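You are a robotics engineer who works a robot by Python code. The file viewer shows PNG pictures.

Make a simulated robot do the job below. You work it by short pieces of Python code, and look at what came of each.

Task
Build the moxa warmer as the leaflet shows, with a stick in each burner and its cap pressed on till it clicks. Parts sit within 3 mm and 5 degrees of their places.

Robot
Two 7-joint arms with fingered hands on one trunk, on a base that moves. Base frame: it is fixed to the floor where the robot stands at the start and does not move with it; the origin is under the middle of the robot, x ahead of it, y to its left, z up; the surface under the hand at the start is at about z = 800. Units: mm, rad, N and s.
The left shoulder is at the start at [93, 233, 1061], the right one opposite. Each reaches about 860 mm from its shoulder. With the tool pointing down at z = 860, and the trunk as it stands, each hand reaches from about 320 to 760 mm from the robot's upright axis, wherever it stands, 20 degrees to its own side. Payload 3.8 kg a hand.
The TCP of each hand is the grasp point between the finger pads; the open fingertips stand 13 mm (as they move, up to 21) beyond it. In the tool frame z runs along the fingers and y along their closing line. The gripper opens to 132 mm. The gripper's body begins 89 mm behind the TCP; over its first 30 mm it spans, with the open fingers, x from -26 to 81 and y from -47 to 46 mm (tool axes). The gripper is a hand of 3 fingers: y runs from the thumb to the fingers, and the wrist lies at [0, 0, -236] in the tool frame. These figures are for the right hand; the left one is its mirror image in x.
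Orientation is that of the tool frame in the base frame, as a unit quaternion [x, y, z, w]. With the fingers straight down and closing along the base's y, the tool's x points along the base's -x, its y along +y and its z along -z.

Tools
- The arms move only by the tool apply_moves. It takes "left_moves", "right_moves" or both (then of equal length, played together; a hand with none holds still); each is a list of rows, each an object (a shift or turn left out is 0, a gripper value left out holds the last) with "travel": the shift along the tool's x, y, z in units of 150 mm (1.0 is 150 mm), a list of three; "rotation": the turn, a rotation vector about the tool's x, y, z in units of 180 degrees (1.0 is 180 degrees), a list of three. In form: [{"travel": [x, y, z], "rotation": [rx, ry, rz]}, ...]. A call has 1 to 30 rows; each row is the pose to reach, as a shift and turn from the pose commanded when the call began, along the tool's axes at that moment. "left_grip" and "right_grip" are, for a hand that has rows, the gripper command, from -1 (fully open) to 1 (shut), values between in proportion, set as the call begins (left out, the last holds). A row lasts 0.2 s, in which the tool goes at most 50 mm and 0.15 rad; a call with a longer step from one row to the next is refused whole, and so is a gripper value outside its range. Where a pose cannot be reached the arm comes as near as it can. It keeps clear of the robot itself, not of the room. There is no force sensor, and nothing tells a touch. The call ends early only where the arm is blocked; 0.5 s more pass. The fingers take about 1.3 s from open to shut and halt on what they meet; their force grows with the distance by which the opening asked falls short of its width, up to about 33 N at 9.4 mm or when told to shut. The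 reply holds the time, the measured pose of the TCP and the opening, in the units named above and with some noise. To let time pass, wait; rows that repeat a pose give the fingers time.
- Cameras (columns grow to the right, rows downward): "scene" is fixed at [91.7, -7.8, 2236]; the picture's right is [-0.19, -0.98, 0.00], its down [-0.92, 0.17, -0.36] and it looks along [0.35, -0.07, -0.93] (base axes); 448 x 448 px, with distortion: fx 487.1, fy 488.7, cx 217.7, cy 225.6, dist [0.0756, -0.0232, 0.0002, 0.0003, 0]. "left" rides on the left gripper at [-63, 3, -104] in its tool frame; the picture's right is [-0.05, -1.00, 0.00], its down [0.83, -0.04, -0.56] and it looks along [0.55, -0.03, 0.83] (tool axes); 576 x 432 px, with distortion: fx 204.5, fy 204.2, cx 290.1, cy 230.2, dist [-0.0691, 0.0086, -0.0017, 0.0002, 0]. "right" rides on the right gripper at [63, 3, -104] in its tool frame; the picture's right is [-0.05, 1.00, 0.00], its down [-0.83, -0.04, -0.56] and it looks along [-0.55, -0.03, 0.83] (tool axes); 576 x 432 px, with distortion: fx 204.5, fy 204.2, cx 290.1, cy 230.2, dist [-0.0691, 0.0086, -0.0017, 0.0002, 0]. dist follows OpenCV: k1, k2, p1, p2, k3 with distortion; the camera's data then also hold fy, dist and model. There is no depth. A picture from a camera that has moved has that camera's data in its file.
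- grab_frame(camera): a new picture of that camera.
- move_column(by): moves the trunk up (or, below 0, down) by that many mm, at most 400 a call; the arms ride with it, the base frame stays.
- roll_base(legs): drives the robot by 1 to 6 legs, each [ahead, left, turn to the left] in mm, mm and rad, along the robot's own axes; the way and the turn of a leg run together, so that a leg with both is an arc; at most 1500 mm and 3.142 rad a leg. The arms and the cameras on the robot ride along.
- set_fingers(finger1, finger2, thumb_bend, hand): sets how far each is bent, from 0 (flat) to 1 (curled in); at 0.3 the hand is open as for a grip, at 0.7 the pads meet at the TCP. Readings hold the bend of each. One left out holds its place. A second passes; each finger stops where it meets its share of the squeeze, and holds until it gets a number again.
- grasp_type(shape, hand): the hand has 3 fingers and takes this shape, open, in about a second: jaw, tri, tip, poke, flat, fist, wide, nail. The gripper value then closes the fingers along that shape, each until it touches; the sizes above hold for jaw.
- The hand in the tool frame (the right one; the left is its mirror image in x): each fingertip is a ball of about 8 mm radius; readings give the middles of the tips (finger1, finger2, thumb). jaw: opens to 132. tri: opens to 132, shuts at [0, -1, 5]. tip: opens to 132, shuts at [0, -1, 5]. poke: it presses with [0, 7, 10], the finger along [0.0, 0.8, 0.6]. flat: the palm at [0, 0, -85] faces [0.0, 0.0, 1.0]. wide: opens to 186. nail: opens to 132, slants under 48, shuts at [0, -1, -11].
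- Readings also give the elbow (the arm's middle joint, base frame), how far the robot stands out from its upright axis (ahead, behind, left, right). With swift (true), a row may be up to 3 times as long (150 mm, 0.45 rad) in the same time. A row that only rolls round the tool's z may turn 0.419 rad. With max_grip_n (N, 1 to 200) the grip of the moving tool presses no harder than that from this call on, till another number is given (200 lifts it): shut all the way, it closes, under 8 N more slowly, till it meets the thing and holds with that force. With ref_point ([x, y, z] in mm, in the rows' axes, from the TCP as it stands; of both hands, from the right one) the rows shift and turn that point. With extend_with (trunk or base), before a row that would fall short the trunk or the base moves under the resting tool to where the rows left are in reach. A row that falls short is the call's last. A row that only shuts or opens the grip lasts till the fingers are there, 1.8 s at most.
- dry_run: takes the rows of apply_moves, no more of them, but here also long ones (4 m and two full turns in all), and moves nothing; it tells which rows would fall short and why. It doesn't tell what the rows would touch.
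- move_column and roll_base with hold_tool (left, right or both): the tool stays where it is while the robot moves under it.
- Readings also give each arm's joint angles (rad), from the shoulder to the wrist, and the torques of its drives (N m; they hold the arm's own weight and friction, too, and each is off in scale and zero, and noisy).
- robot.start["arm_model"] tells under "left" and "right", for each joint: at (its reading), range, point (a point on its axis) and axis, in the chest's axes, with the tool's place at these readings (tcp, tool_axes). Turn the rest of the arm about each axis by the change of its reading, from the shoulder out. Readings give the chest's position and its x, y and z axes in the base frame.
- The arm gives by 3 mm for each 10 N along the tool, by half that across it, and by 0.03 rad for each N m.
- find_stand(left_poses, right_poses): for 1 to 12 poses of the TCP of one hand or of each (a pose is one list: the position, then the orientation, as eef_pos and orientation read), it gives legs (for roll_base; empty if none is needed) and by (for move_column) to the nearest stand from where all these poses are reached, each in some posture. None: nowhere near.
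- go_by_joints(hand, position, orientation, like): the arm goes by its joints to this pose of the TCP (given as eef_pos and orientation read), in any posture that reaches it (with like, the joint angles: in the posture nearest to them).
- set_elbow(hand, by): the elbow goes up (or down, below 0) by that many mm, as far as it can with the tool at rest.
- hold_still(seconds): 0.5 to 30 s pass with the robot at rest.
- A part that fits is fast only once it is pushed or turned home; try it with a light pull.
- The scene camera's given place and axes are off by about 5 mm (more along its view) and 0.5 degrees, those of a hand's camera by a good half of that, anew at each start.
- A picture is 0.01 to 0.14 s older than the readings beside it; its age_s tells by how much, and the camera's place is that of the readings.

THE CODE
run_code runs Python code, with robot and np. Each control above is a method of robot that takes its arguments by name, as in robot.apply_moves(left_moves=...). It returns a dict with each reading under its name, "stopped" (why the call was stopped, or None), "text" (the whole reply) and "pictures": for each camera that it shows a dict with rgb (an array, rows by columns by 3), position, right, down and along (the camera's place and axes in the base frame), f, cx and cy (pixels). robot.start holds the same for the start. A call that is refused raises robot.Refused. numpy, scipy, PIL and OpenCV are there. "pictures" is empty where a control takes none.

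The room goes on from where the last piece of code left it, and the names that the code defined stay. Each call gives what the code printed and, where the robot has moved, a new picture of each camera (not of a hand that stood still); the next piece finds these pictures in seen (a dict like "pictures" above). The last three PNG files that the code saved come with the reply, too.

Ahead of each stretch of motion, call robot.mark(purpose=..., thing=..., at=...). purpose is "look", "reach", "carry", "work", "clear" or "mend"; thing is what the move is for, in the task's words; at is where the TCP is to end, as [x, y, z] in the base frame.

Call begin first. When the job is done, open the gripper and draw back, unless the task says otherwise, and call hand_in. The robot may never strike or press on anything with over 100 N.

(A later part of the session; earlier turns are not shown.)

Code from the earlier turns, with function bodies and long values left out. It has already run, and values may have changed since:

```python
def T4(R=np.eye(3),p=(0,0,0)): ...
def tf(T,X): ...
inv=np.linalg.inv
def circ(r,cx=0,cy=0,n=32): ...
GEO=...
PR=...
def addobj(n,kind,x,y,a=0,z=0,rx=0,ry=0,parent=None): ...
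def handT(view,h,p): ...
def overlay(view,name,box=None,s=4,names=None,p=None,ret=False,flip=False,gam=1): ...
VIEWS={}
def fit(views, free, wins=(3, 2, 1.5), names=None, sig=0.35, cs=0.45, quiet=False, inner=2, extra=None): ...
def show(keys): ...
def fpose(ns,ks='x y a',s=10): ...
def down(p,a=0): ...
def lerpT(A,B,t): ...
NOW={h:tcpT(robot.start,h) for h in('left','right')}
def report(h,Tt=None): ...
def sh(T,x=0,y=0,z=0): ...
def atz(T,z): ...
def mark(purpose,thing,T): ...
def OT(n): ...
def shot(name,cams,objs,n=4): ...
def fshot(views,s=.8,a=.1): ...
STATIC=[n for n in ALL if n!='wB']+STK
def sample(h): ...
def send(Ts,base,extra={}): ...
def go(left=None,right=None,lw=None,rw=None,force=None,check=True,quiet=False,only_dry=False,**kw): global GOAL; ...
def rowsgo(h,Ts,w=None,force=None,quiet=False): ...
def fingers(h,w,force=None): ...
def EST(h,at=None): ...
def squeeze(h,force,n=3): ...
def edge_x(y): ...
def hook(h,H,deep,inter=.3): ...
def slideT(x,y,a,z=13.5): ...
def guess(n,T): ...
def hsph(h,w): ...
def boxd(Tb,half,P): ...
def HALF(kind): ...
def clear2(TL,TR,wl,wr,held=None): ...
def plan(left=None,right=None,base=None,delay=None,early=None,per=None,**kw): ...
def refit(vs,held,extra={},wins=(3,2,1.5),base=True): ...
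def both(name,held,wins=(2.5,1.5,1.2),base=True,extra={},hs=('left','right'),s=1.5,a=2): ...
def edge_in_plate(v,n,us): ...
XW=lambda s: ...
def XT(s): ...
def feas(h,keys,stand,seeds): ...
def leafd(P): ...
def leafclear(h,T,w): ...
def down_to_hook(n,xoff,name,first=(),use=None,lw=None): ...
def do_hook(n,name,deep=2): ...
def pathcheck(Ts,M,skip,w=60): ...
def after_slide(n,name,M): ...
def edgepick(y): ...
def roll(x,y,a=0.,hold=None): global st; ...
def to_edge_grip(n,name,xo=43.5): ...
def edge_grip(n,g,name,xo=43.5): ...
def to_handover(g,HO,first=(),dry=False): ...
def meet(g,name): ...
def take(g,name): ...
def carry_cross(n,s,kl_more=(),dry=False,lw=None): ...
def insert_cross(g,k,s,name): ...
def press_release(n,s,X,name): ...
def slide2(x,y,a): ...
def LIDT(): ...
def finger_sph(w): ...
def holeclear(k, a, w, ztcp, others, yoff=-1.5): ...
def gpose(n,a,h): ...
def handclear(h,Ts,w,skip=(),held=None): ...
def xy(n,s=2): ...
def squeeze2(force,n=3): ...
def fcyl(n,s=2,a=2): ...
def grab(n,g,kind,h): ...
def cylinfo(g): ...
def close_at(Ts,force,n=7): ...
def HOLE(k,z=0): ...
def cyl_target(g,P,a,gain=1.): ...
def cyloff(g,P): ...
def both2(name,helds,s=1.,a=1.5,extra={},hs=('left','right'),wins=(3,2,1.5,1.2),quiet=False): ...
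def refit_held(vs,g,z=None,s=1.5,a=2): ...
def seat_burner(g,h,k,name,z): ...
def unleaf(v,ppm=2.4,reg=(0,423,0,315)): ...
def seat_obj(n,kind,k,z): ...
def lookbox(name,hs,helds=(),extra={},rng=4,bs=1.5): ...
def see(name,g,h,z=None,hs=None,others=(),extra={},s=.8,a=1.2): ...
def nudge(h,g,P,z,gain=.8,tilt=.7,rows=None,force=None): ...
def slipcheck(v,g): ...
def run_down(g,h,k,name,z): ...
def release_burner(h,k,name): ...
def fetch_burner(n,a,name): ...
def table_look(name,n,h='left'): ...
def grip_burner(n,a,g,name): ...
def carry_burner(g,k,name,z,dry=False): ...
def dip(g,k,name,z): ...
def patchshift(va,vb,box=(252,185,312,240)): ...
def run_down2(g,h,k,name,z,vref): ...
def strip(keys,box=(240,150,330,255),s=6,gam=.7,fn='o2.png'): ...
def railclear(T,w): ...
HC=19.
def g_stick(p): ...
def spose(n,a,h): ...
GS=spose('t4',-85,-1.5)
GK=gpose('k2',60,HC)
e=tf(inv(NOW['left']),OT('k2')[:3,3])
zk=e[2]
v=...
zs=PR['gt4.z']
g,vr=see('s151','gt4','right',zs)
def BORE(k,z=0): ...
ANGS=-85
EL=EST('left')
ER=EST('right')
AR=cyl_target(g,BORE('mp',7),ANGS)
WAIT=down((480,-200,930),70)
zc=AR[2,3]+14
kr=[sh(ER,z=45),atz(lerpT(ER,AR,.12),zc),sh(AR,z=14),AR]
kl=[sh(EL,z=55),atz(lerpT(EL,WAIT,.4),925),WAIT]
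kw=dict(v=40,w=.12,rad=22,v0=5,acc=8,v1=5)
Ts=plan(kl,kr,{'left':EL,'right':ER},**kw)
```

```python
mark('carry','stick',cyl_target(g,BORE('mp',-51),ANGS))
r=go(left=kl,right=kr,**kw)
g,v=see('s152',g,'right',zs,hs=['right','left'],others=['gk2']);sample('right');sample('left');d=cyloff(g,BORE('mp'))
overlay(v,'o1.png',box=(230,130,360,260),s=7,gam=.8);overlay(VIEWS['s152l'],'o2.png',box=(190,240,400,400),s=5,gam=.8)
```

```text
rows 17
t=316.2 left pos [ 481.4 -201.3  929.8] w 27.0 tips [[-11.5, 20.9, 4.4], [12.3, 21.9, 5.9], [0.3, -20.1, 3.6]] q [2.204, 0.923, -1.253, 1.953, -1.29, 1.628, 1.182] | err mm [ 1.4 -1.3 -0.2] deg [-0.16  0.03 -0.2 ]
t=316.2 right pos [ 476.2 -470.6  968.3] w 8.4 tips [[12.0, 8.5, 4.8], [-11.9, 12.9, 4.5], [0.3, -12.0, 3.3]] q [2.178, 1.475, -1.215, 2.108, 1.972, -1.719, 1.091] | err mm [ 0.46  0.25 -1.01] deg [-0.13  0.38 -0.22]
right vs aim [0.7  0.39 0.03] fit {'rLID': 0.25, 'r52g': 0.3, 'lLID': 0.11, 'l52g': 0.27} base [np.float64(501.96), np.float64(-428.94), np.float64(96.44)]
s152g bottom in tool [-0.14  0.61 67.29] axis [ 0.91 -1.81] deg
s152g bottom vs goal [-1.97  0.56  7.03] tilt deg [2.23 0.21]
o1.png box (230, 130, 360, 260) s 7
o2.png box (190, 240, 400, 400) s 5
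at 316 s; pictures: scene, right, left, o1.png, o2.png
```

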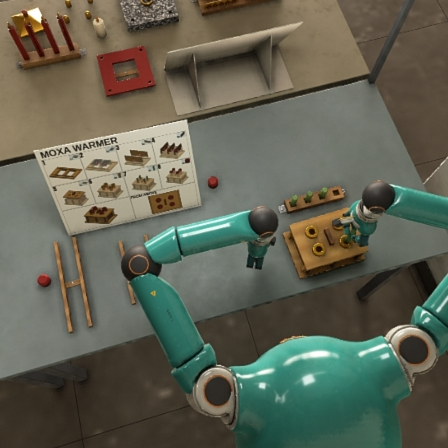

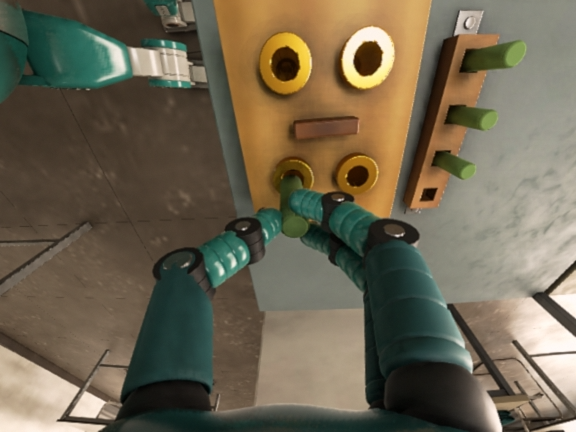

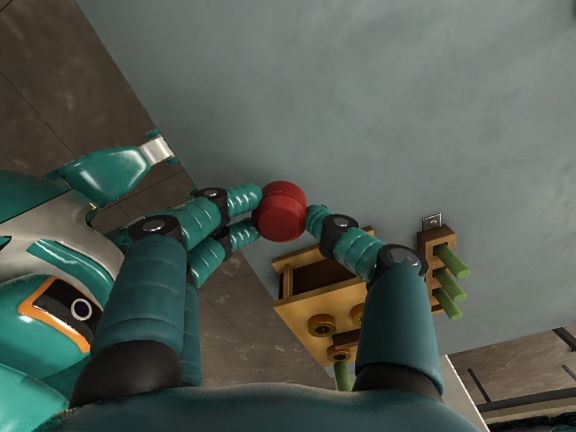

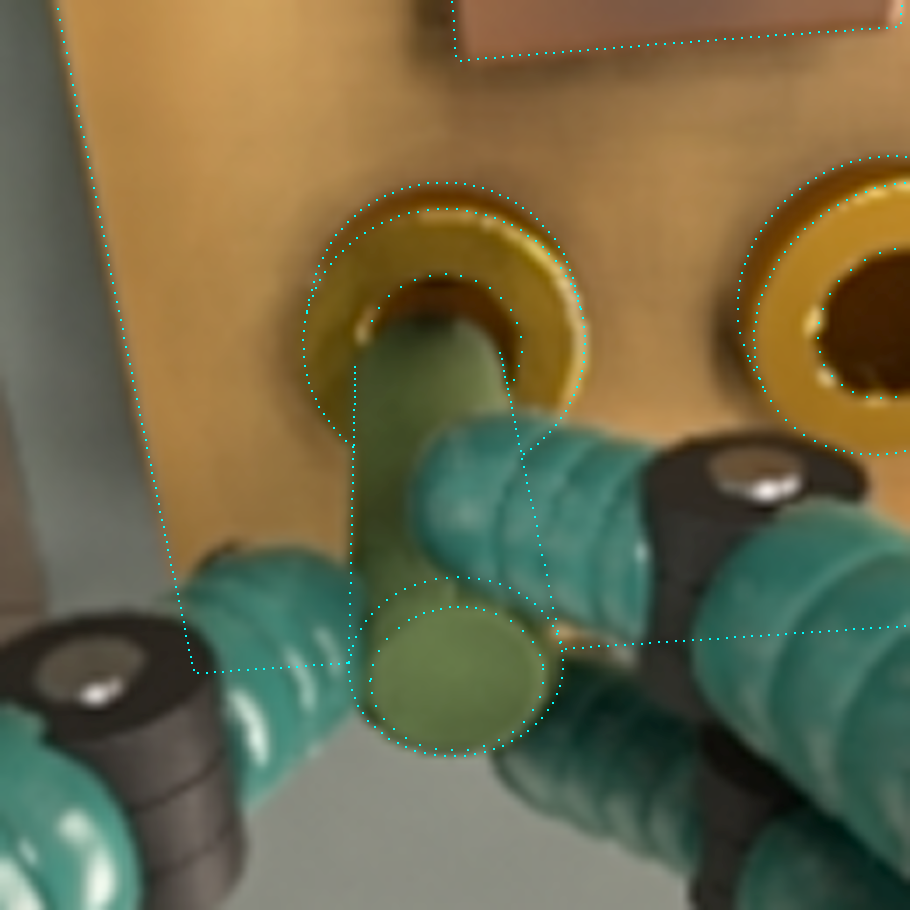

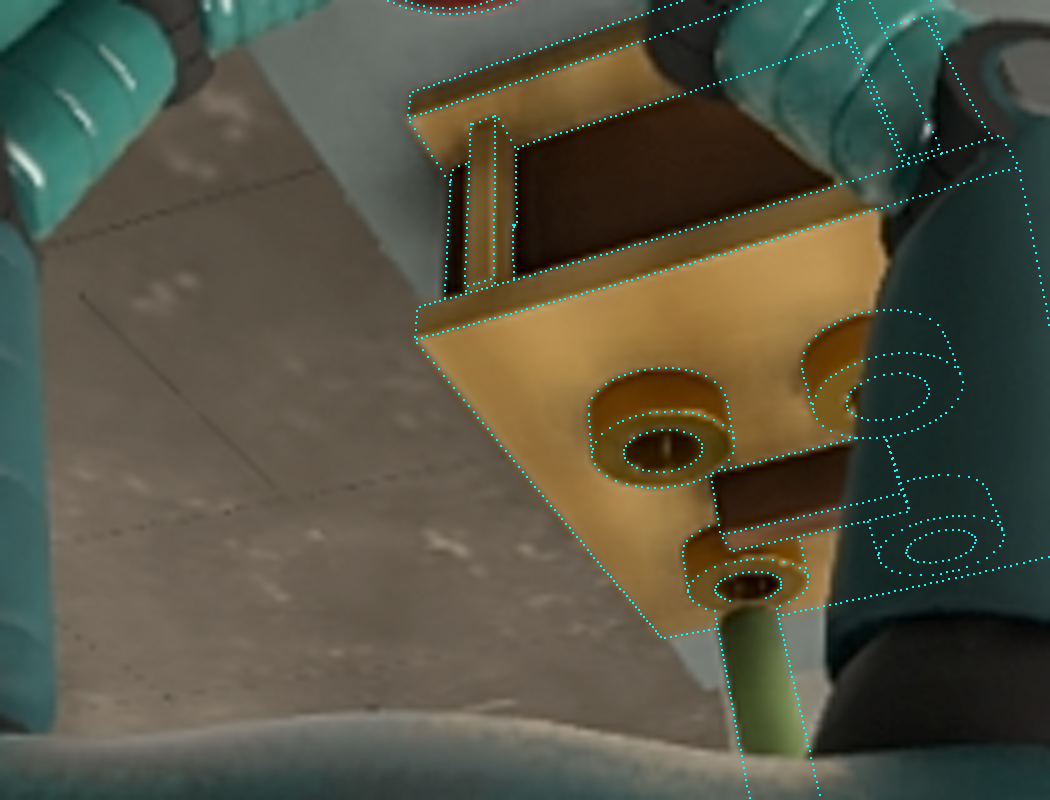

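```python
def g_stick(p): return [([circ(p['sr'])],p['sc'],p['sh']-p['sc'],''),([circ(p['sr2'])],p['sh']-.05,p['sh'],'nb'),([circ(p['sr2'])],0,.05,'nt')]
GEO['stick']=g_stick
vs=[VIEWS['s152r'],VIEWS['s152l']]
ex={'Bmp.x':(None,.5),'Bmp.y':(None,.5),'Bmm.x':(None,.5),'Bmm.y':(None,.5),'Bpp.x':(None,.5),'Bpp.y':(None,.5),'Bpm.x':(None,.5),'Bpm.y':(None,.5)}
s_=fit(vs,{**fshot(vs,1.5,.15),**fpose(['base'],s=.6),**fcyl(g,3,3),**ex,'sh':(None,3)},wins=(4,3,2,1.5,1.2),quiet=True);show(['sh']+list(ex))
NOW['right']=handT(vs[0],'right',PR);NOW['left']=handT(vs[1],'left',PR);cylinfo(g);cyloff(g,BORE('mp'));print({k:(x[0],round(x[1],2)) for k,x in s_.items()})
overlay(vs[0],'o1.png',box=(260,145,330,245),s=9,gam=.8);overlay(vs[1],'o2.png',box=(310,330,370,400),s=12,gam=.8)
```

```text
sh=68.72(0.12) Bmp.x=-41.14(0.16) Bmp.y=28.86(0.15) Bmm.x=-41.62(0.14) Bmm.y=-28.49(0.14) Bpp.x=42.56(0.11) Bpp.y=27.72(0.10) Bpm.x=41.58(0.12) Bpm.y=-28.61(0.10)
s152g bottom in tool [-0.87  0.44 65.75] axis [ 0.21 -2.15] deg
s152g bottom vs goal [-1.89 -0.11  8.25] tilt deg [2.35 0.9 ]
{('s152r', 'rack'): (306, 0.11), ('s152r', 't1'): (88, 0.29), ('s152r', 't2'): (85, 0.19), ('s152r', 't3'): (79, 0.18), ('s152r', 'LID'): (268, 0.12), ('s152r', 'Bmm'): (80, 0.22), ('s152r', 'Bmp'): (53, 0.33), ('s152r', 'Bpm'): (105, 0.31), ('s152r', 'Bpp'): (90, 0.28), ('s152r', 's152g'): (56, 0.25), ('s152l', 'base'): (64, 0.13), ('s152l', 'rack'): (122, 0.21), ('s152l', 't1'): (85, 0.23), ('s152l', 't2'): (79, 0.27), ('s152l', 't3'): (80, 0.28), ('s152l', 'W2'): (34, 0.23), ('s152l', 'X3'): (36, 0.14), ('s152l', 'LID'): (152, 0.09), ('s152l', 'Bmp'): (75, 0.26), ('s152l', 'Bpm'): (31, 0.22), ('s152l', 'Bpp'): (85, 0.27), ('s152l', 's152g'): (56, 0.19), ('s152l', 'gk2'): (76, 0.42)}
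o1.png box (260, 145, 330, 245) s 9
o2.png box (310, 330, 370, 400) s 12
at 316 s; pictures: o1.png, o2.png
```

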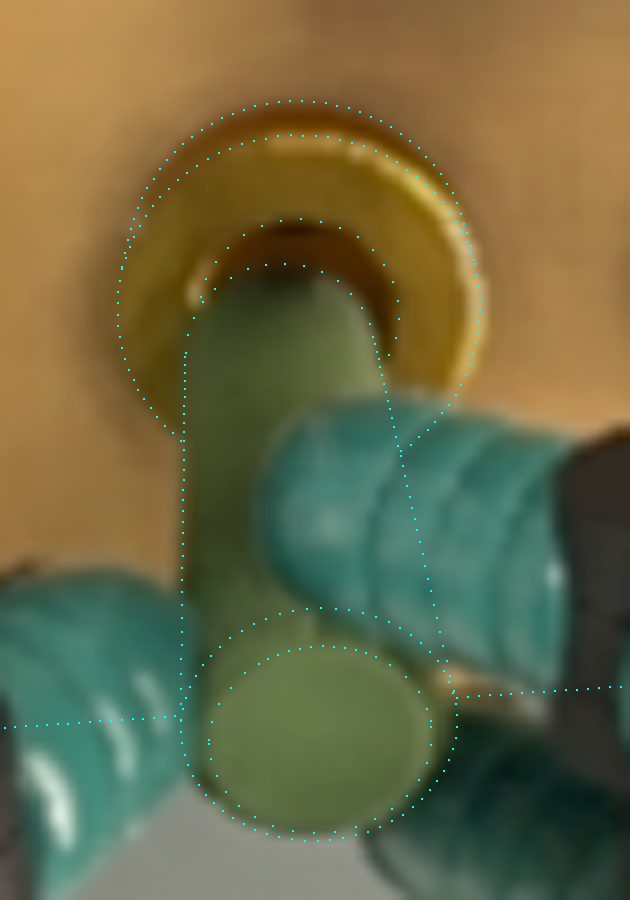

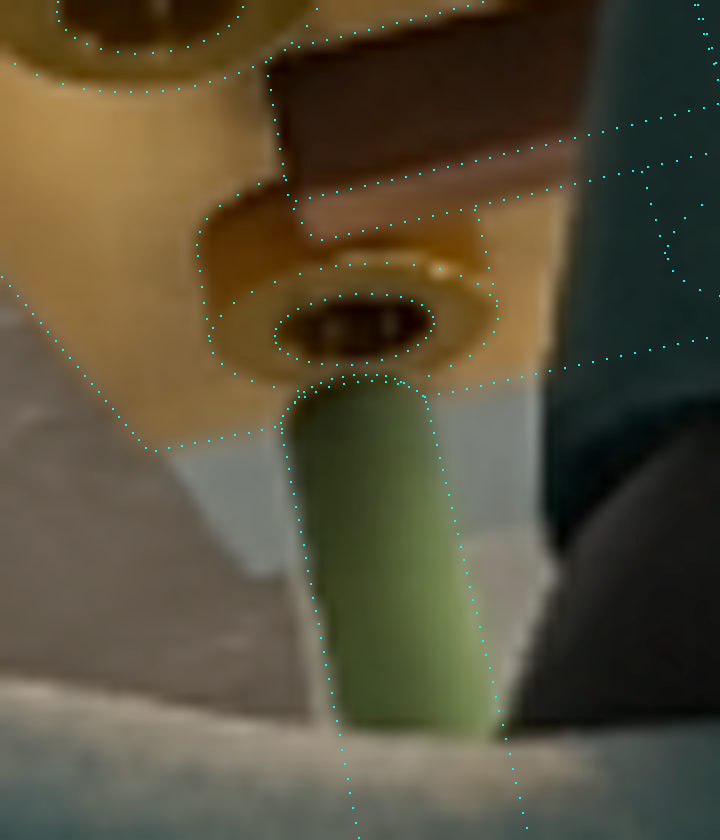

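```python
for n in('t1','t2','t3'): PR[n+'.z']=72.5-PR['sh']
zs=PR[g+'.z'];sample('right')
nudge('right',g,BORE('mp'),None,gain=.8,tilt=.85,rows=[5,2])
def sees(name,g,z=None):
    g,v=see(name,g,'right',z,hs=['right','left'],others=[gc] if gc else []);sample('right');return g,v
gc='gk2'
g,v=sees('s153',g,zs);d=cyloff(g,BORE('mp'))
overlay(v,'o1.png',box=(260,145,330,245),s=7,gam=.8)
```

```text
right vs aim [-0.23 -0.07  0.04] fit {'rLID': 0.15, 'r53g': 0.24, 'lLID': 0.1, 'l53g': 0.33} base [np.float64(501.78), np.float64(-428.64), np.float64(96.39)]
s153g bottom in tool [-0.91  0.42 65.76] axis [ 0.15 -2.16] deg
s153g bottom vs goal [-0.33 -0.21  2.17] tilt deg [0.08 0.15]
o1.png box (260, 145, 330, 245) s 7
at 317 s; pictures: scene, right, o1.png
```

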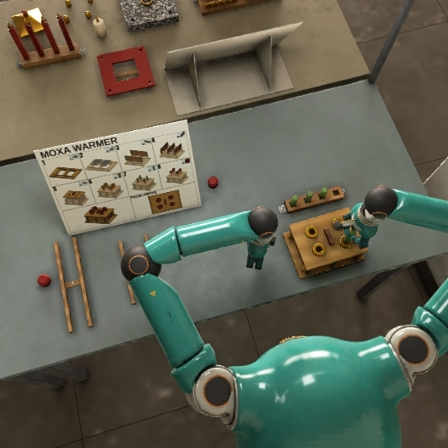

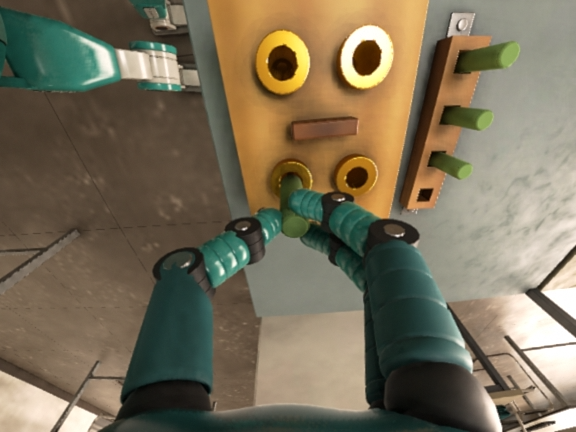

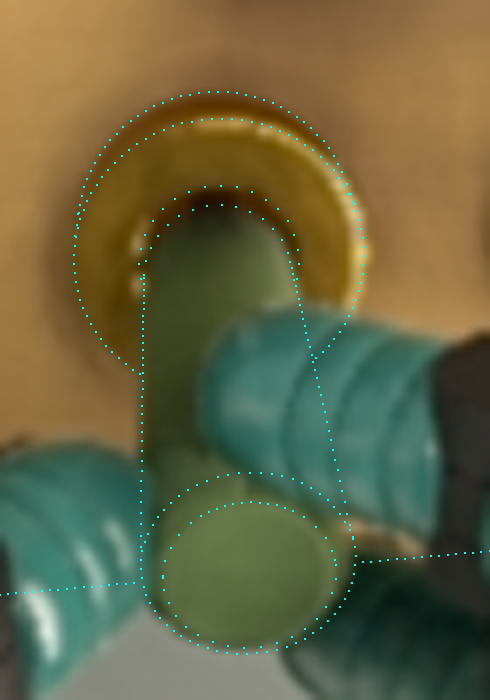

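```python
def stick_in(g,k,name,zs,vref,depth=-49.5):
    nudge('right',g,BORE(k),None,gain=.6,tilt=.3,rows=[0,-2.5,-5,-7.5])
    g,v=sees(name,g,zs);d=cyloff(g,BORE(k));ps=patchshift(vref,v,(278,205,312,242));print('patch',ps)
    if d[2]>-5.8 or abs(ps[1])>1: return g,v,False
    T=OT(g);mid=tf(T,[0,0,30]);dxy=(BORE(k)-mid)[:2]*.5;dz=depth-d[2];E=EST('right')
    rowsgo('right',[sh(E,dxy[0],dxy[1],dz*f) for f in(.15,.38,.62,.82,.94,1)],quiet=True)
    g,v=sees(name+'b',g,zs);d=cyloff(g,BORE(k));ps=patchshift(vref,v,(278,205,312,242));print('patch',ps,'TCP over collar',round(NOW['right'][2,3]-BORE(k)[2],1))
    return g,v,True
g,v,ok=stick_in(g,'mp','s154',zs,v);print(ok)
overlay(v,'o1.png',box=(240,145,350,255),s=7,gam=.8)
```

```text
right vs aim [0.95 0.71 0.58] fit {'rLID': 0.15, 'r54g': 0.28, 'lLID': 0.1, 'l54g': 0.3} base [np.float64(501.8), np.float64(-428.7), np.float64(96.43)]
s154g bottom in tool [-0.83  0.34 65.75] axis [ 0.12 -2.04] deg
s154g bottom vs goal [ 0.67  0.79 -6.89] tilt deg [-0.03  0.13]
patch (np.int64(0), np.int64(0), 0.98)
right vs aim [0.05 0.58 0.17] fit {'rLID': 0.18, 'r4bg': 0.29, 'lLID': 0.11, 'l4bg': 0.34} base [np.float64(501.87), np.float64(-428.58), np.float64(96.43)]
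s154bg bottom in tool [-0.73  0.3  65.78] axis [ 0.02 -1.86] deg
s154bg bottom vs goal [ -0.56   0.34 -49.75] tilt deg [-0.1   0.28]
patch (np.int64(0), np.int64(0), 0.78) TCP over collar 16.0
True
o1.png box (240, 145, 350, 255) s 7
at 320 s; pictures: scene, right, o1.png
```

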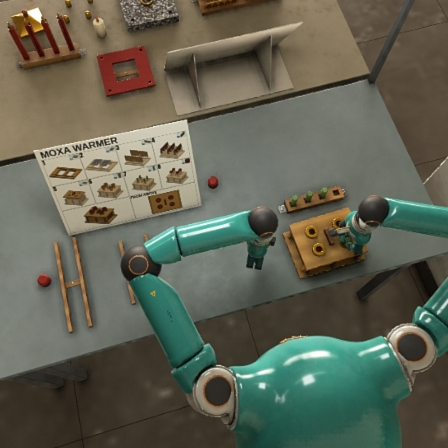

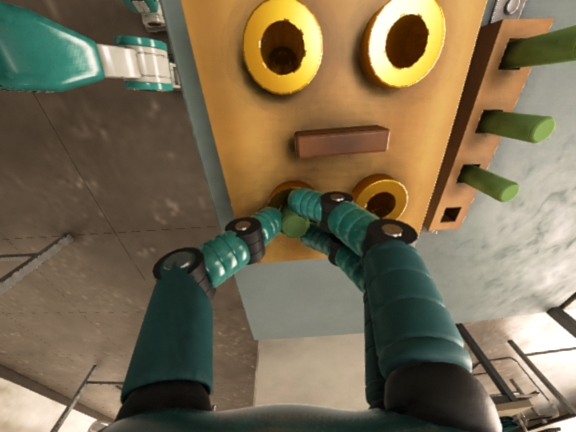

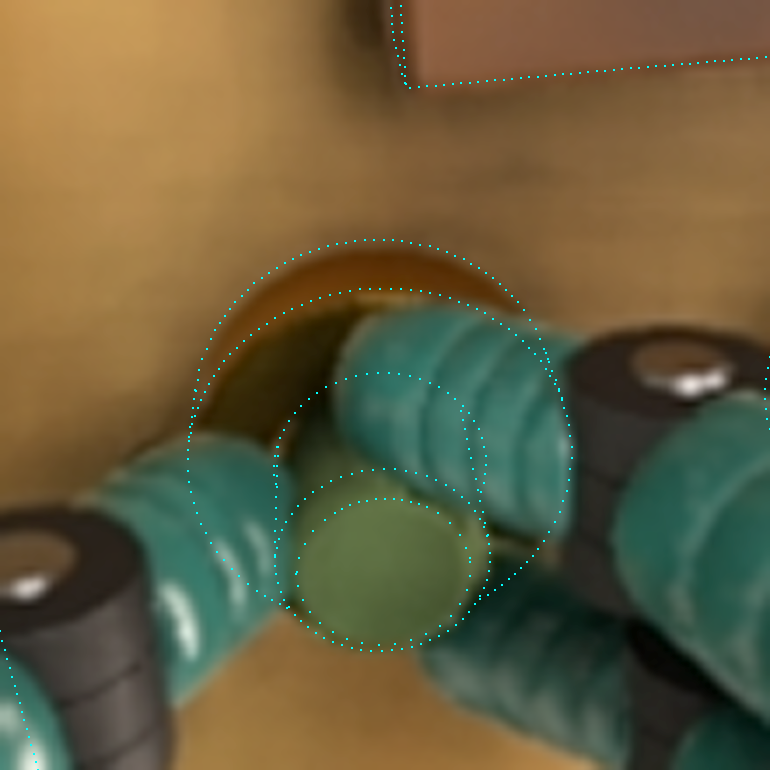

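```python
def release_stick(k,name):
    mark('clear','stick',sh(NOW['right'],z=35))
    fingers('right',30);n='S'+k;addobj(n,'stick',0,0,z=PR['uh']-52.5,parent='B'+k);STATIC.append(n)
    ex={n+'.x':(0,1),n+'.y':(0,1),n+'.z':(None,2),'B'+k+'.x':(None,.6),'B'+k+'.y':(None,.6)}
    vs=lookbox(name,['right','left'],helds=[gc] if gc else [],extra=ex,bs=.6);sample('right')
    print('stick top over collar',round(PR[n+'.z']+PR['sh']-PR['uh'],1));return vs
vs=release_stick('mp','s155')
overlay(vs[0],'o1.png',box=(240,145,350,255),s=7,gam=.8);overlay(vs[1],'o2.png',box=(300,320,380,400),s=10,gam=.8)
```

```text
t=320.8 right pos [ 474.2 -470.6  909.2] w 30.4 tips [[12.0, 23.0, 4.8], [-12.3, 23.2, 5.1], [-0.5, -24.1, 4.3]] q [2.051, 1.508, -1.243, 2.22, 1.834, -1.573, 1.117]
right vs aim [ 0.04 -0.09  0.21] vs reading [ 0.93 -0.77  1.99]
left vs aim [-0.17  0.54 -0.42] vs reading [-0.48  0.29  0.3 ]
base.x=501.76(0.11) base.y=-428.61(0.17) base.a=96.39(0.06) Smp.x=-0.08(0.37) Smp.y=-0.78(0.17) Smp.z=2.29(0.37) Bmp.x=-41.84(0.10) Bmp.y=28.68(0.12)
{'rrack': 0.13, 'rt1': 0.2, 'rt2': 0.35, 'rt3': 0.41, 'rLID': 0.16, 'rBmm': 0.39, 'rBmp': 0.25, 'rBpm': 0.23, 'rBpp': 0.35, 'rSmp': 0.46, 'lbase': 0.18, 'lrack': 0.18, 'lt1': 0.38, 'lt2': 0.33, 'lt3': 0.36, 'lLID': 0.09, 'lBmp': 0.14, 'lBpp': 0.25, 'lSmp': 0.28, 'lgk2': 0.61}
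stick top over collar 14.2
o1.png box (240, 145, 350, 255) s 7
o2.png box (300, 320, 380, 400) s 10
at 321 s; pictures: scene, right, o1.png, o2.png
```

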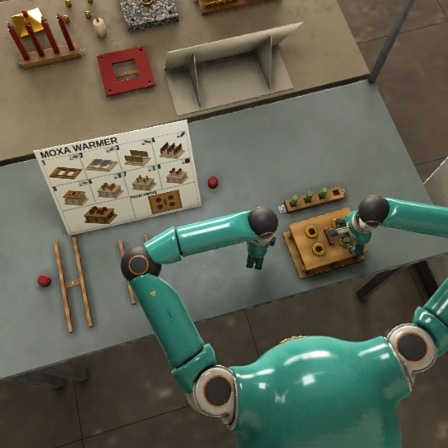

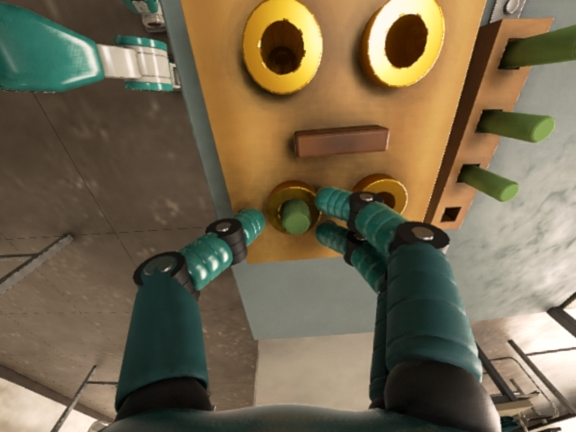

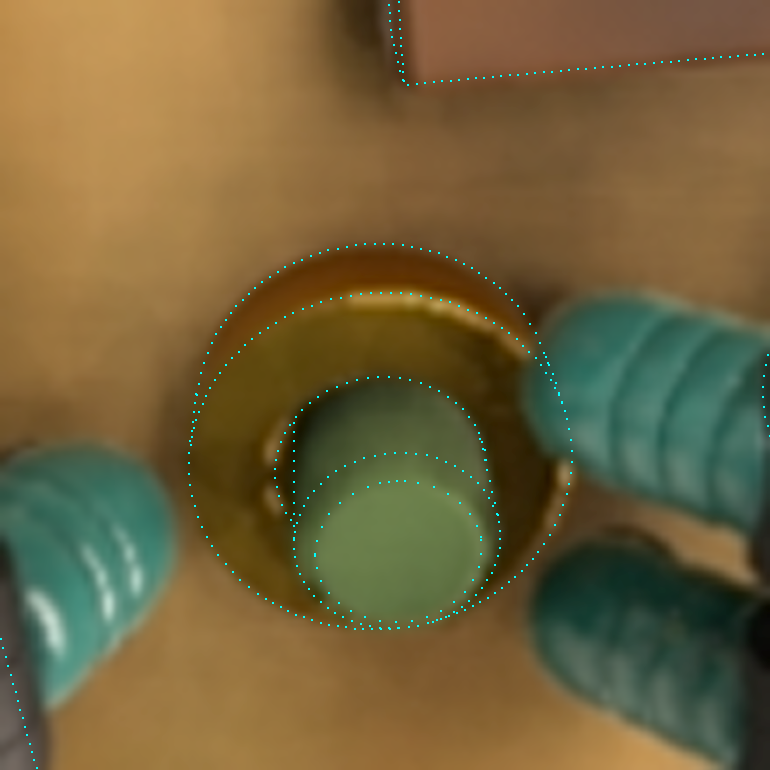

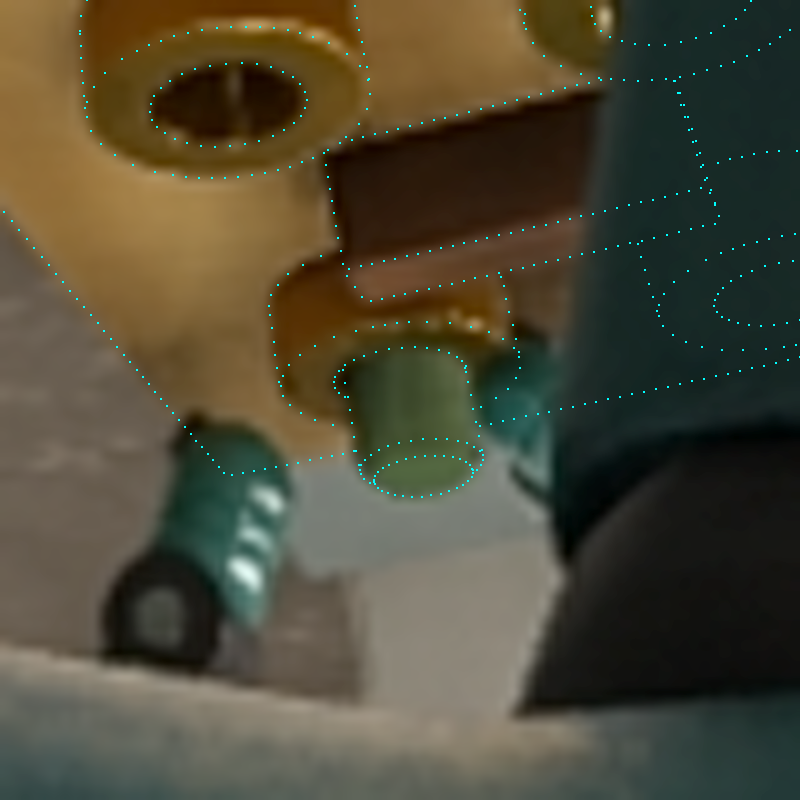

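```python
def fetch_stick(n,name):
    ER=EST('right');G=spose(n,ANGS,-.8)
    kr=[sh(ER,z=34),atz(lerpT(ER,G,.7),ER[2,3]+30),sh(G,z=34),G]
    kw=dict(v=40,w=.12,rad=20,v0=8,acc=10,v1=5)
    Ts=plan(None,kr,{'right':ER},**kw);handclear('right',Ts['right'][1:],30)
    mark('reach','stick',G);go(right=kr,**kw)
    v=lookbox(name,['right'],bs=.5)[0];sample('right');e=tf(inv(NOW['right']),tf(OT(n),[0,0,PR['sh']]));print(n,'top in tool',e);return v,e
def grip_stick(n,e,name):
    ER=EST('right');G=spose(n,ANGS,-.8)
    if abs(e[0])>1.0 or abs(e[1]-2.3)>1.3 or abs(e[2]+.8)>1.3:
        d=G[:3,3]-NOW['right'][:3,3];T=sh(ER,*(d*.8));close_at({'right':T},15,n=5)
        lookbox(name+'a',['right'],bs=.5)
    else: squeeze('right',15,3)
    grab(n,'g'+n,'stick','right');zs=PR['g'+n+'.z']
    g,v=see(name,'g'+n,'right',zs);return g,v,zs
v,e=fetch_stick('t1','s156');overlay(v,'o1.png',box=(200,130,380,290),s=5,gam=.8)
```

```text
right clearance {'t1': 7, 't2': 25, 'LID': 29, 'Smp': 21}
rows 10
t=323.3 right pos [ 646.5 -367.3  871.7] w 30.1 tips [[12.0, 23.0, 4.8], [-12.3, 23.2, 5.1], [-0.5, -24.1, 4.3]] q [2.061, 0.908, -1.34, 1.396, 1.695, -1.592, 0.864] | err mm [-0.28  0.42 -1.  ] deg [-0.09  0.24  0.11]
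right vs aim [ 0.14  1.11 -0.6 ] vs reading [0.42 0.69 0.4 ]
base.x=501.07(0.08) base.y=-428.95(0.16) base.a=96.32(0.06)
{'rbase': 0.21, 'rrack': 0.16, 'rt1': 0.28, 'rt2': 0.26, 'rt3': 0.36, 'rW1': 0.27, 'rX1': 0.29, 'rLID': 0.2, 'rBmp': 0.23, 'rBpm': 0.26, 'rBpp': 0.23, 'rSmp': 0.35}
t1 top in tool [-1.09  2.06 -1.4 ]
o1.png box (200, 130, 380, 290) s 5
at 323 s; pictures: scene, right, o1.png
```

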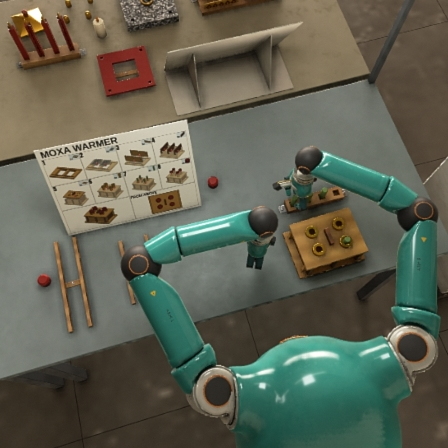

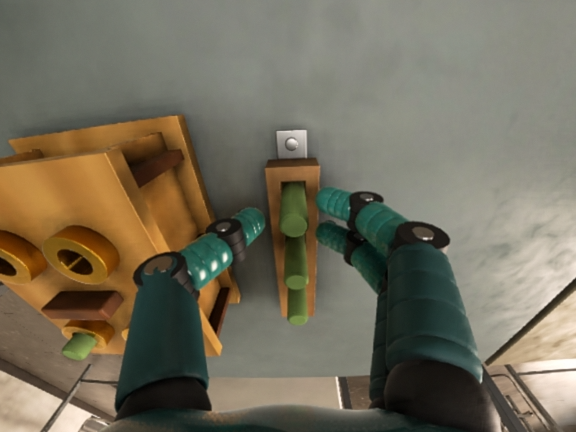

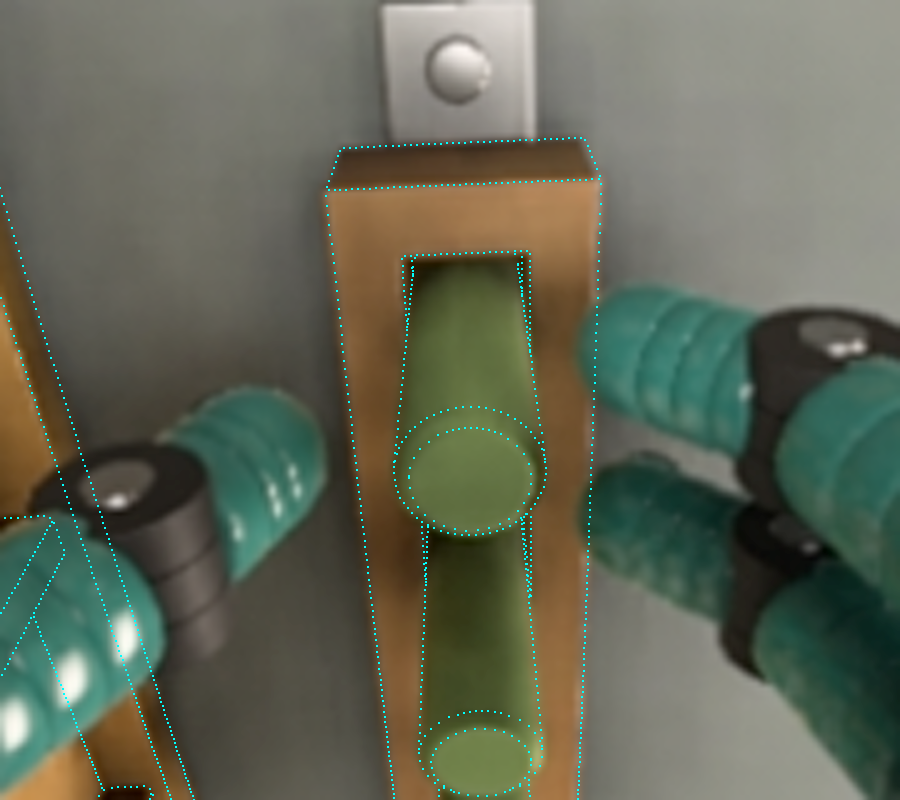

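```python
g,v,zs=grip_stick('t1',e,'s157');overlay(v,'o1.png',box=(240,150,350,260),s=6,gam=.8)
def carry_stick(g,k,name,zs,dry=False):
    ER=EST('right');AR=cyl_target(g,BORE(k,5),ANGS);zc=AR[2,3]+14
    kr=[sh(ER,z=45),atz(lerpT(ER,AR,.12),zc),sh(AR,z=14),AR]
    kw=dict(v=40,w=.12,rad=22,v0=5,acc=8,v1=4)
    Ts=plan(None,kr,{'right':ER},**kw);handclear('right',Ts['right'][4:-1],12,held=g);clear2([NOW['left']]*3,Ts['right'][-3:],28,12)
    if dry: return
    mark('carry','stick',cyl_target(g,BORE(k,-52),ANGS));go(right=kr,**kw)
    g,v=sees(name,g,zs);d=cyloff(g,BORE(k));return g,v,d
carry_stick(g,'pp','s158',zs,dry=True)
```

```text
t=324.7 right pos [ 647.  -367.9  873.5] w 9.4 tips [[12.2, 10.6, 5.1], [-12.0, 12.6, 4.9], [0.1, -12.3, 3.4]] q [2.063, 0.911, -1.34, 1.4, 1.696, -1.592, 0.864] | err mm [ 0.25 -0.29  0.85] deg [-0.15  0.14 -0.03]
right vs aim [-0.06 -0.21  0.75] vs reading [-0.31  0.08 -0.1 ]
base.x=501.00(0.08) base.y=-428.89(0.17) base.a=96.31(0.06)
{'rbase': 0.17, 'rrack': 0.18, 'rt2': 0.29, 'rt3': 0.26, 'rW1': 0.3, 'rX1': 0.24, 'rX3': 0.56, 'rLID': 0.22, 'rBmp': 0.28, 'rBpm': 0.24, 'rBpp': 0.19, 'rSmp': 0.38}
right vs aim [-0.04 -0.21  0.74] fit {'rLID': 0.23, 'r57g': 0.72} base [np.float64(501.0), np.float64(-428.85), np.float64(96.29)]
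s157g bottom in tool [-0.34  2.34 68.61] axis [ 0.35 -0.38] deg
o1.png box (240, 150, 350, 260) s 6
right clearance {'LID': 25, 'Bpm': 19, 'Bpp': 13}
hand-hand, hand-plate: [(52, 0), (55, 0), (57, 0)]
at 325 s; pictures: scene, right, o1.png
```

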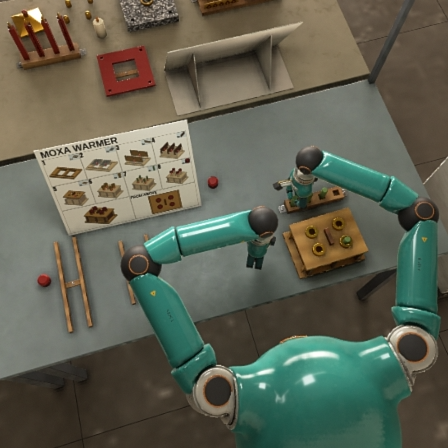

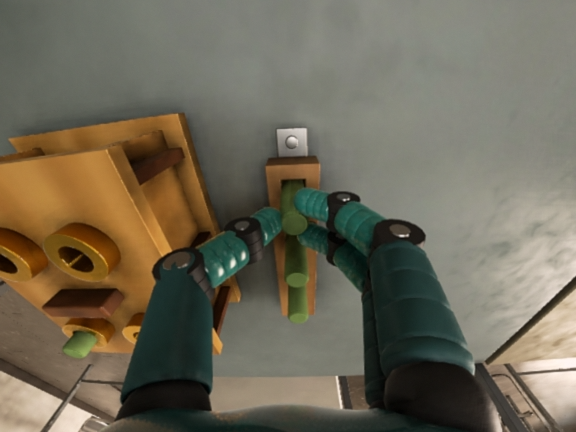

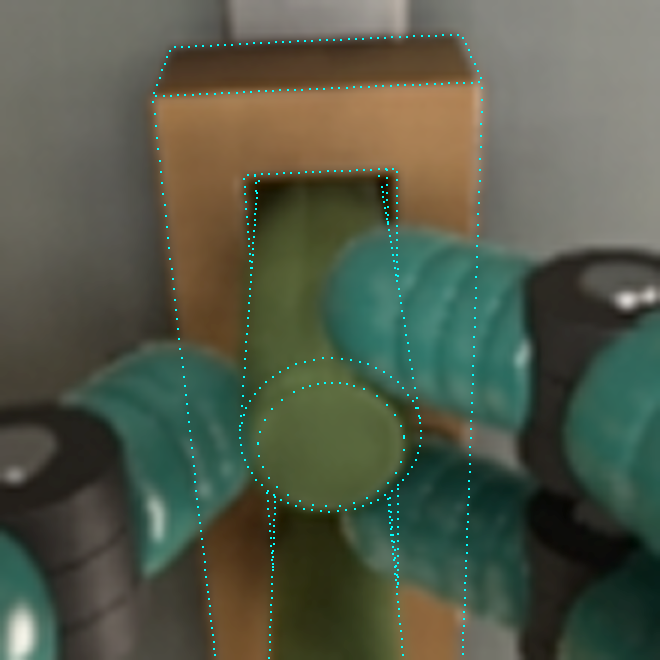

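```python
g,v,d=carry_stick(g,'pp','s158',None);zs=PR[g+'.z']
overlay(v,'o1.png',box=(260,145,330,245),s=7,gam=.8);overlay(VIEWS['s158l'],'o2.png',box=(280,290,380,400),s=7,gam=.8)
```

```text
right clearance {'LID': 25, 'Bpm': 19, 'Bpp': 13}
hand-hand, hand-plate: [(52, 0), (55, 0), (57, 0)]
rows 11
t=327.3 right pos [ 465.5 -386.5  967.1] w 9.4 tips [[12.2, 10.6, 5.1], [-12.0, 12.6, 4.9], [0.1, -12.3, 3.4]] q [2.201, 1.237, -1.194, 2.112, 1.96, -1.688, 1.328] | err mm [-0.45  2.27 -1.64] deg [-0.16  0.22  0.1 ]
right vs aim [-1.07  0.14 -0.35] fit {'rLID': 0.32, 'r58g': 0.31, 'lLID': 0.1, 'l58g': 0.17} base [np.float64(501.6), np.float64(-428.93), np.float64(96.4)]
s158g bottom in tool [-0.4   1.17 67.97] axis [-0.14 -1.24] deg
s158g bottom vs goal [-2.79  0.13  5.28] tilt deg [0.84 0.55]
o1.png box (260, 145, 330, 245) s 7
o2.png box (280, 290, 380, 400) s 7
at 327 s; pictures: scene, right, o1.png, o2.png
```

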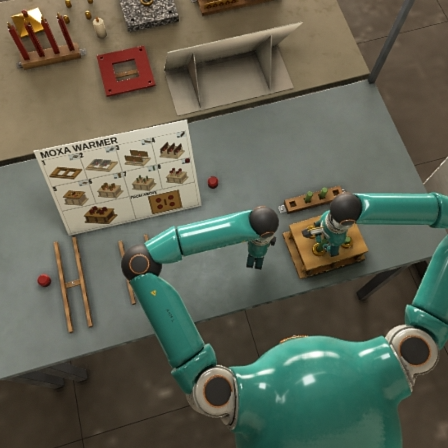

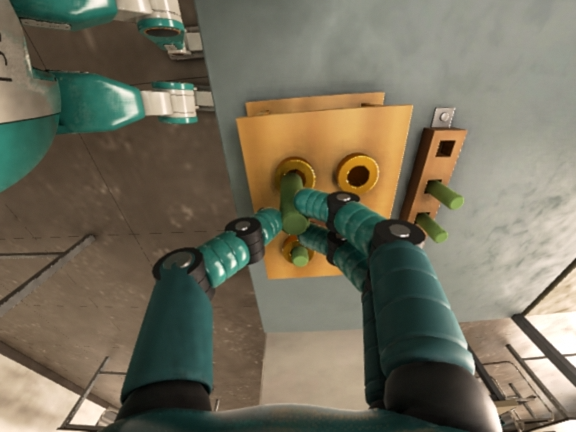

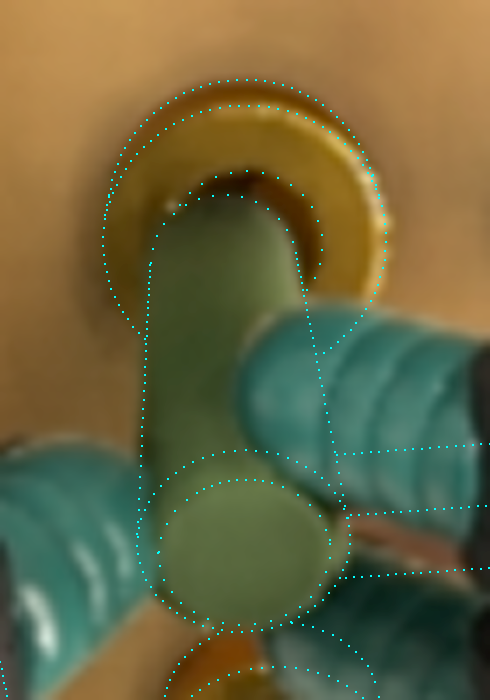

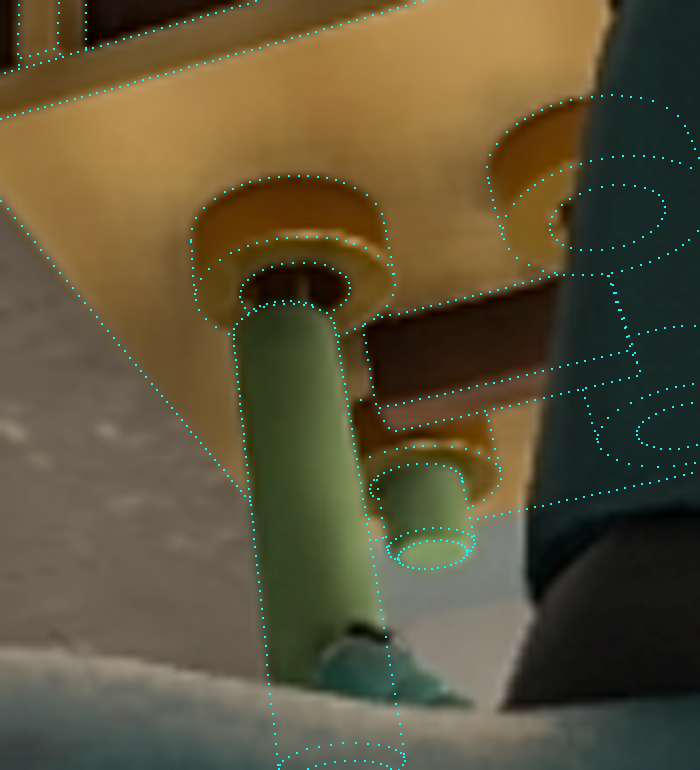

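```python
def place_stick(g,k,n0,zs,d):
    nudge('right',g,BORE(k),None,gain=.8,tilt=.8,rows=[3.2,1.8])
    g,v=sees('s%d'%n0,g,zs);d=cyloff(g,BORE(k))
    if np.hypot(*d[:2])>1.3: return g,v,False
    g,v,ok=stick_in(g,k,'s%d'%(n0+1),zs,v,depth=max(-53,14.6-zs))
    if not ok: return g,v,False
    d=OT(g)[:3,3]-BORE(k)
    if d[2]>-49: return g,v,False
    vs=release_stick(k,'s%d'%(n0+2));return g,vs[0],True
g,v,ok=place_stick(g,'pp',159,zs,d);print(ok);overlay(v,'o1.png',box=(240,145,350,255),s=6,gam=.8)
```

```text
right vs aim [ 0.71 -0.98 -0.16] fit {'rLID': 0.31, 'r59g': 0.34, 'lLID': 0.1, 'l59g': 0.25} base [np.float64(501.65), np.float64(-428.98), np.float64(96.41)]
s159g bottom in tool [-0.44  1.04 67.96] axis [-0.31 -1.44] deg
s159g bottom vs goal [-0.02 -1.02  1.71] tilt deg [0.52 0.33]
right vs aim [0.09 0.37 0.34] fit {'rLID': 0.31, 'r60g': 0.44, 'lLID': 0.11, 'l60g': 0.17} base [np.float64(501.73), np.float64(-429.0), np.float64(96.47)]
s160g bottom in tool [-0.52  0.78 67.95] axis [-0.24 -1.73] deg
s160g bottom vs goal [ 0.25  0.49 -7.03] tilt deg [ 0.23 -0.14]
patch (np.int64(0), np.int64(0), 0.9)
right vs aim [ 0.19 -0.11 -0.43] fit {'rLID': 0.27, 'r0bg': 0.32, 'lLID': 0.09, 'l0bg': 0.12} base [np.float64(501.62), np.float64(-429.06), np.float64(96.45)]
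s160bg bottom in tool [-0.67  0.75 67.96] axis [ 0.16 -1.71] deg
s160bg bottom vs goal [  0.08  -0.04 -53.55] tilt deg [ 0.26 -0.5 ]
patch (np.int64(0), np.int64(0), 0.86) TCP over collar 14.4
t=331.9 right pos [ 466.2 -388.5  908.9] w 29.6 tips [[12.3, 23.6, 5.6], [-12.7, 23.5, 4.3], [-0.4, -24.4, 4.4]] q [2.11, 1.253, -1.26, 2.197, 1.827, -1.567, 1.347]
right vs aim [-0.12 -0.18  0.02] vs reading [ 0.5  -1.24  0.74]
left vs aim [ 0.26 -0.01 -0.04] vs reading [-0.45  0.15  0.78]
base.x=501.63(0.17) base.y=-429.05(0.21) base.a=96.43(0.08) Spp.x=0.59(0.39) Spp.y=0.07(0.19) Spp.z=2.41(0.41) Bpp.x=42.64(0.11) Bpp.y=28.03(0.14)
{'rbase': 0.12, 'rrack': 0.2, 'rt2': 0.37, 'rt3': 0.44, 'rLID': 0.26, 'rBmm': 0.28, 'rBmp': 0.26, 'rBpm': 0.34, 'rBpp': 0.3, 'rSmp': 0.38, 'rSpp': 0.53, 'lbase': 0.1, 'lrack': 0.18, 'lt2': 0.38, 'lt3': 0.42, 'lLID': 0.08, 'lBmp': 0.13, 'lBpp': 0.11, 'lSmp': 0.33, 'lSpp': 0.45, 'lgk2': 0.59}
stick top over collar 14.3
True
o1.png box (240, 145, 350, 255) s 6
at 332 s; pictures: scene, right, o1.png
```

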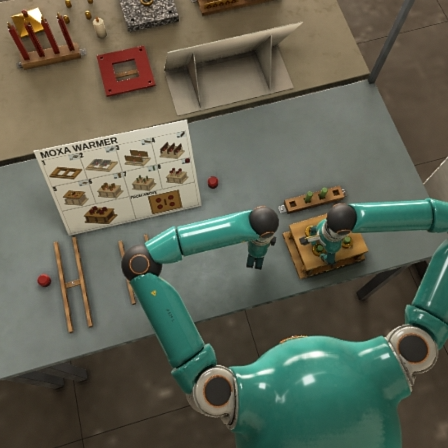

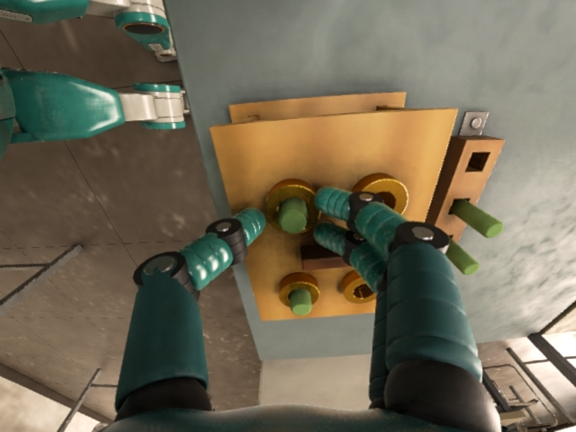

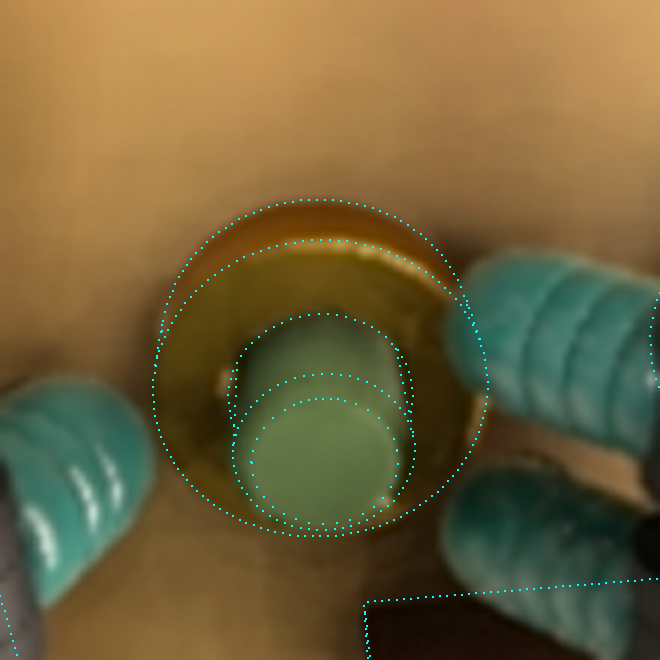

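```python
v,e=fetch_stick('t3','s162')
if abs(e[0])<3 and abs(e[1]-2.3)<3 and abs(e[2])<4:
    g,v,zs=grip_stick('t3',e,'s163');overlay(v,'o1.png',box=(240,150,350,260),s=6,gam=.8)
```

```text
right clearance {'t2': 24, 't3': 7, 'LID': 28, 'Spp': 19}
rows 10
t=334.3 right pos [ 656.  -463.1  872.5] w 30.3 tips [[12.3, 23.6, 5.6], [-12.7, 23.5, 4.3], [-0.4, -24.4, 4.4]] q [1.988, 1.098, -1.306, 1.421, 1.682, -1.599, 0.693] | err mm [ 1.52  0.22 -0.2 ] deg [-0.25  0.07 -0.06]
right vs aim [0.9  0.33 0.56] vs reading [-0.62  0.1   0.77]
base.x=501.13(0.06) base.y=-428.45(0.13) base.a=96.27(0.05)
{'rbase': 0.23, 'rrack': 0.17, 'rt2': 0.38, 'rt3': 0.37, 'rX2': 0.3, 'rLID': 0.21, 'rBmm': 0.36}
t3 top in tool [-0.25  1.38 -0.23]
t=336.1 right pos [ 656.  -462.9  872.2] w 9.1 tips [[12.2, 9.5, 4.6], [-11.8, 10.0, 5.4], [0.1, -12.9, 3.2]] q [1.988, 1.098, -1.306, 1.422, 1.682, -1.599, 0.693]
right vs aim [ 0.22  0.28 -0.33] fit {'rLID': 0.2, 'r63g': 0.47} base [np.float64(501.14), np.float64(-428.37), np.float64(96.26)]
s163g bottom in tool [ 0.03  0.69 68.48] axis [ 0.08 -0.93] deg
o1.png box (240, 150, 350, 260) s 6
at 336 s; pictures: scene, right, o1.png
```

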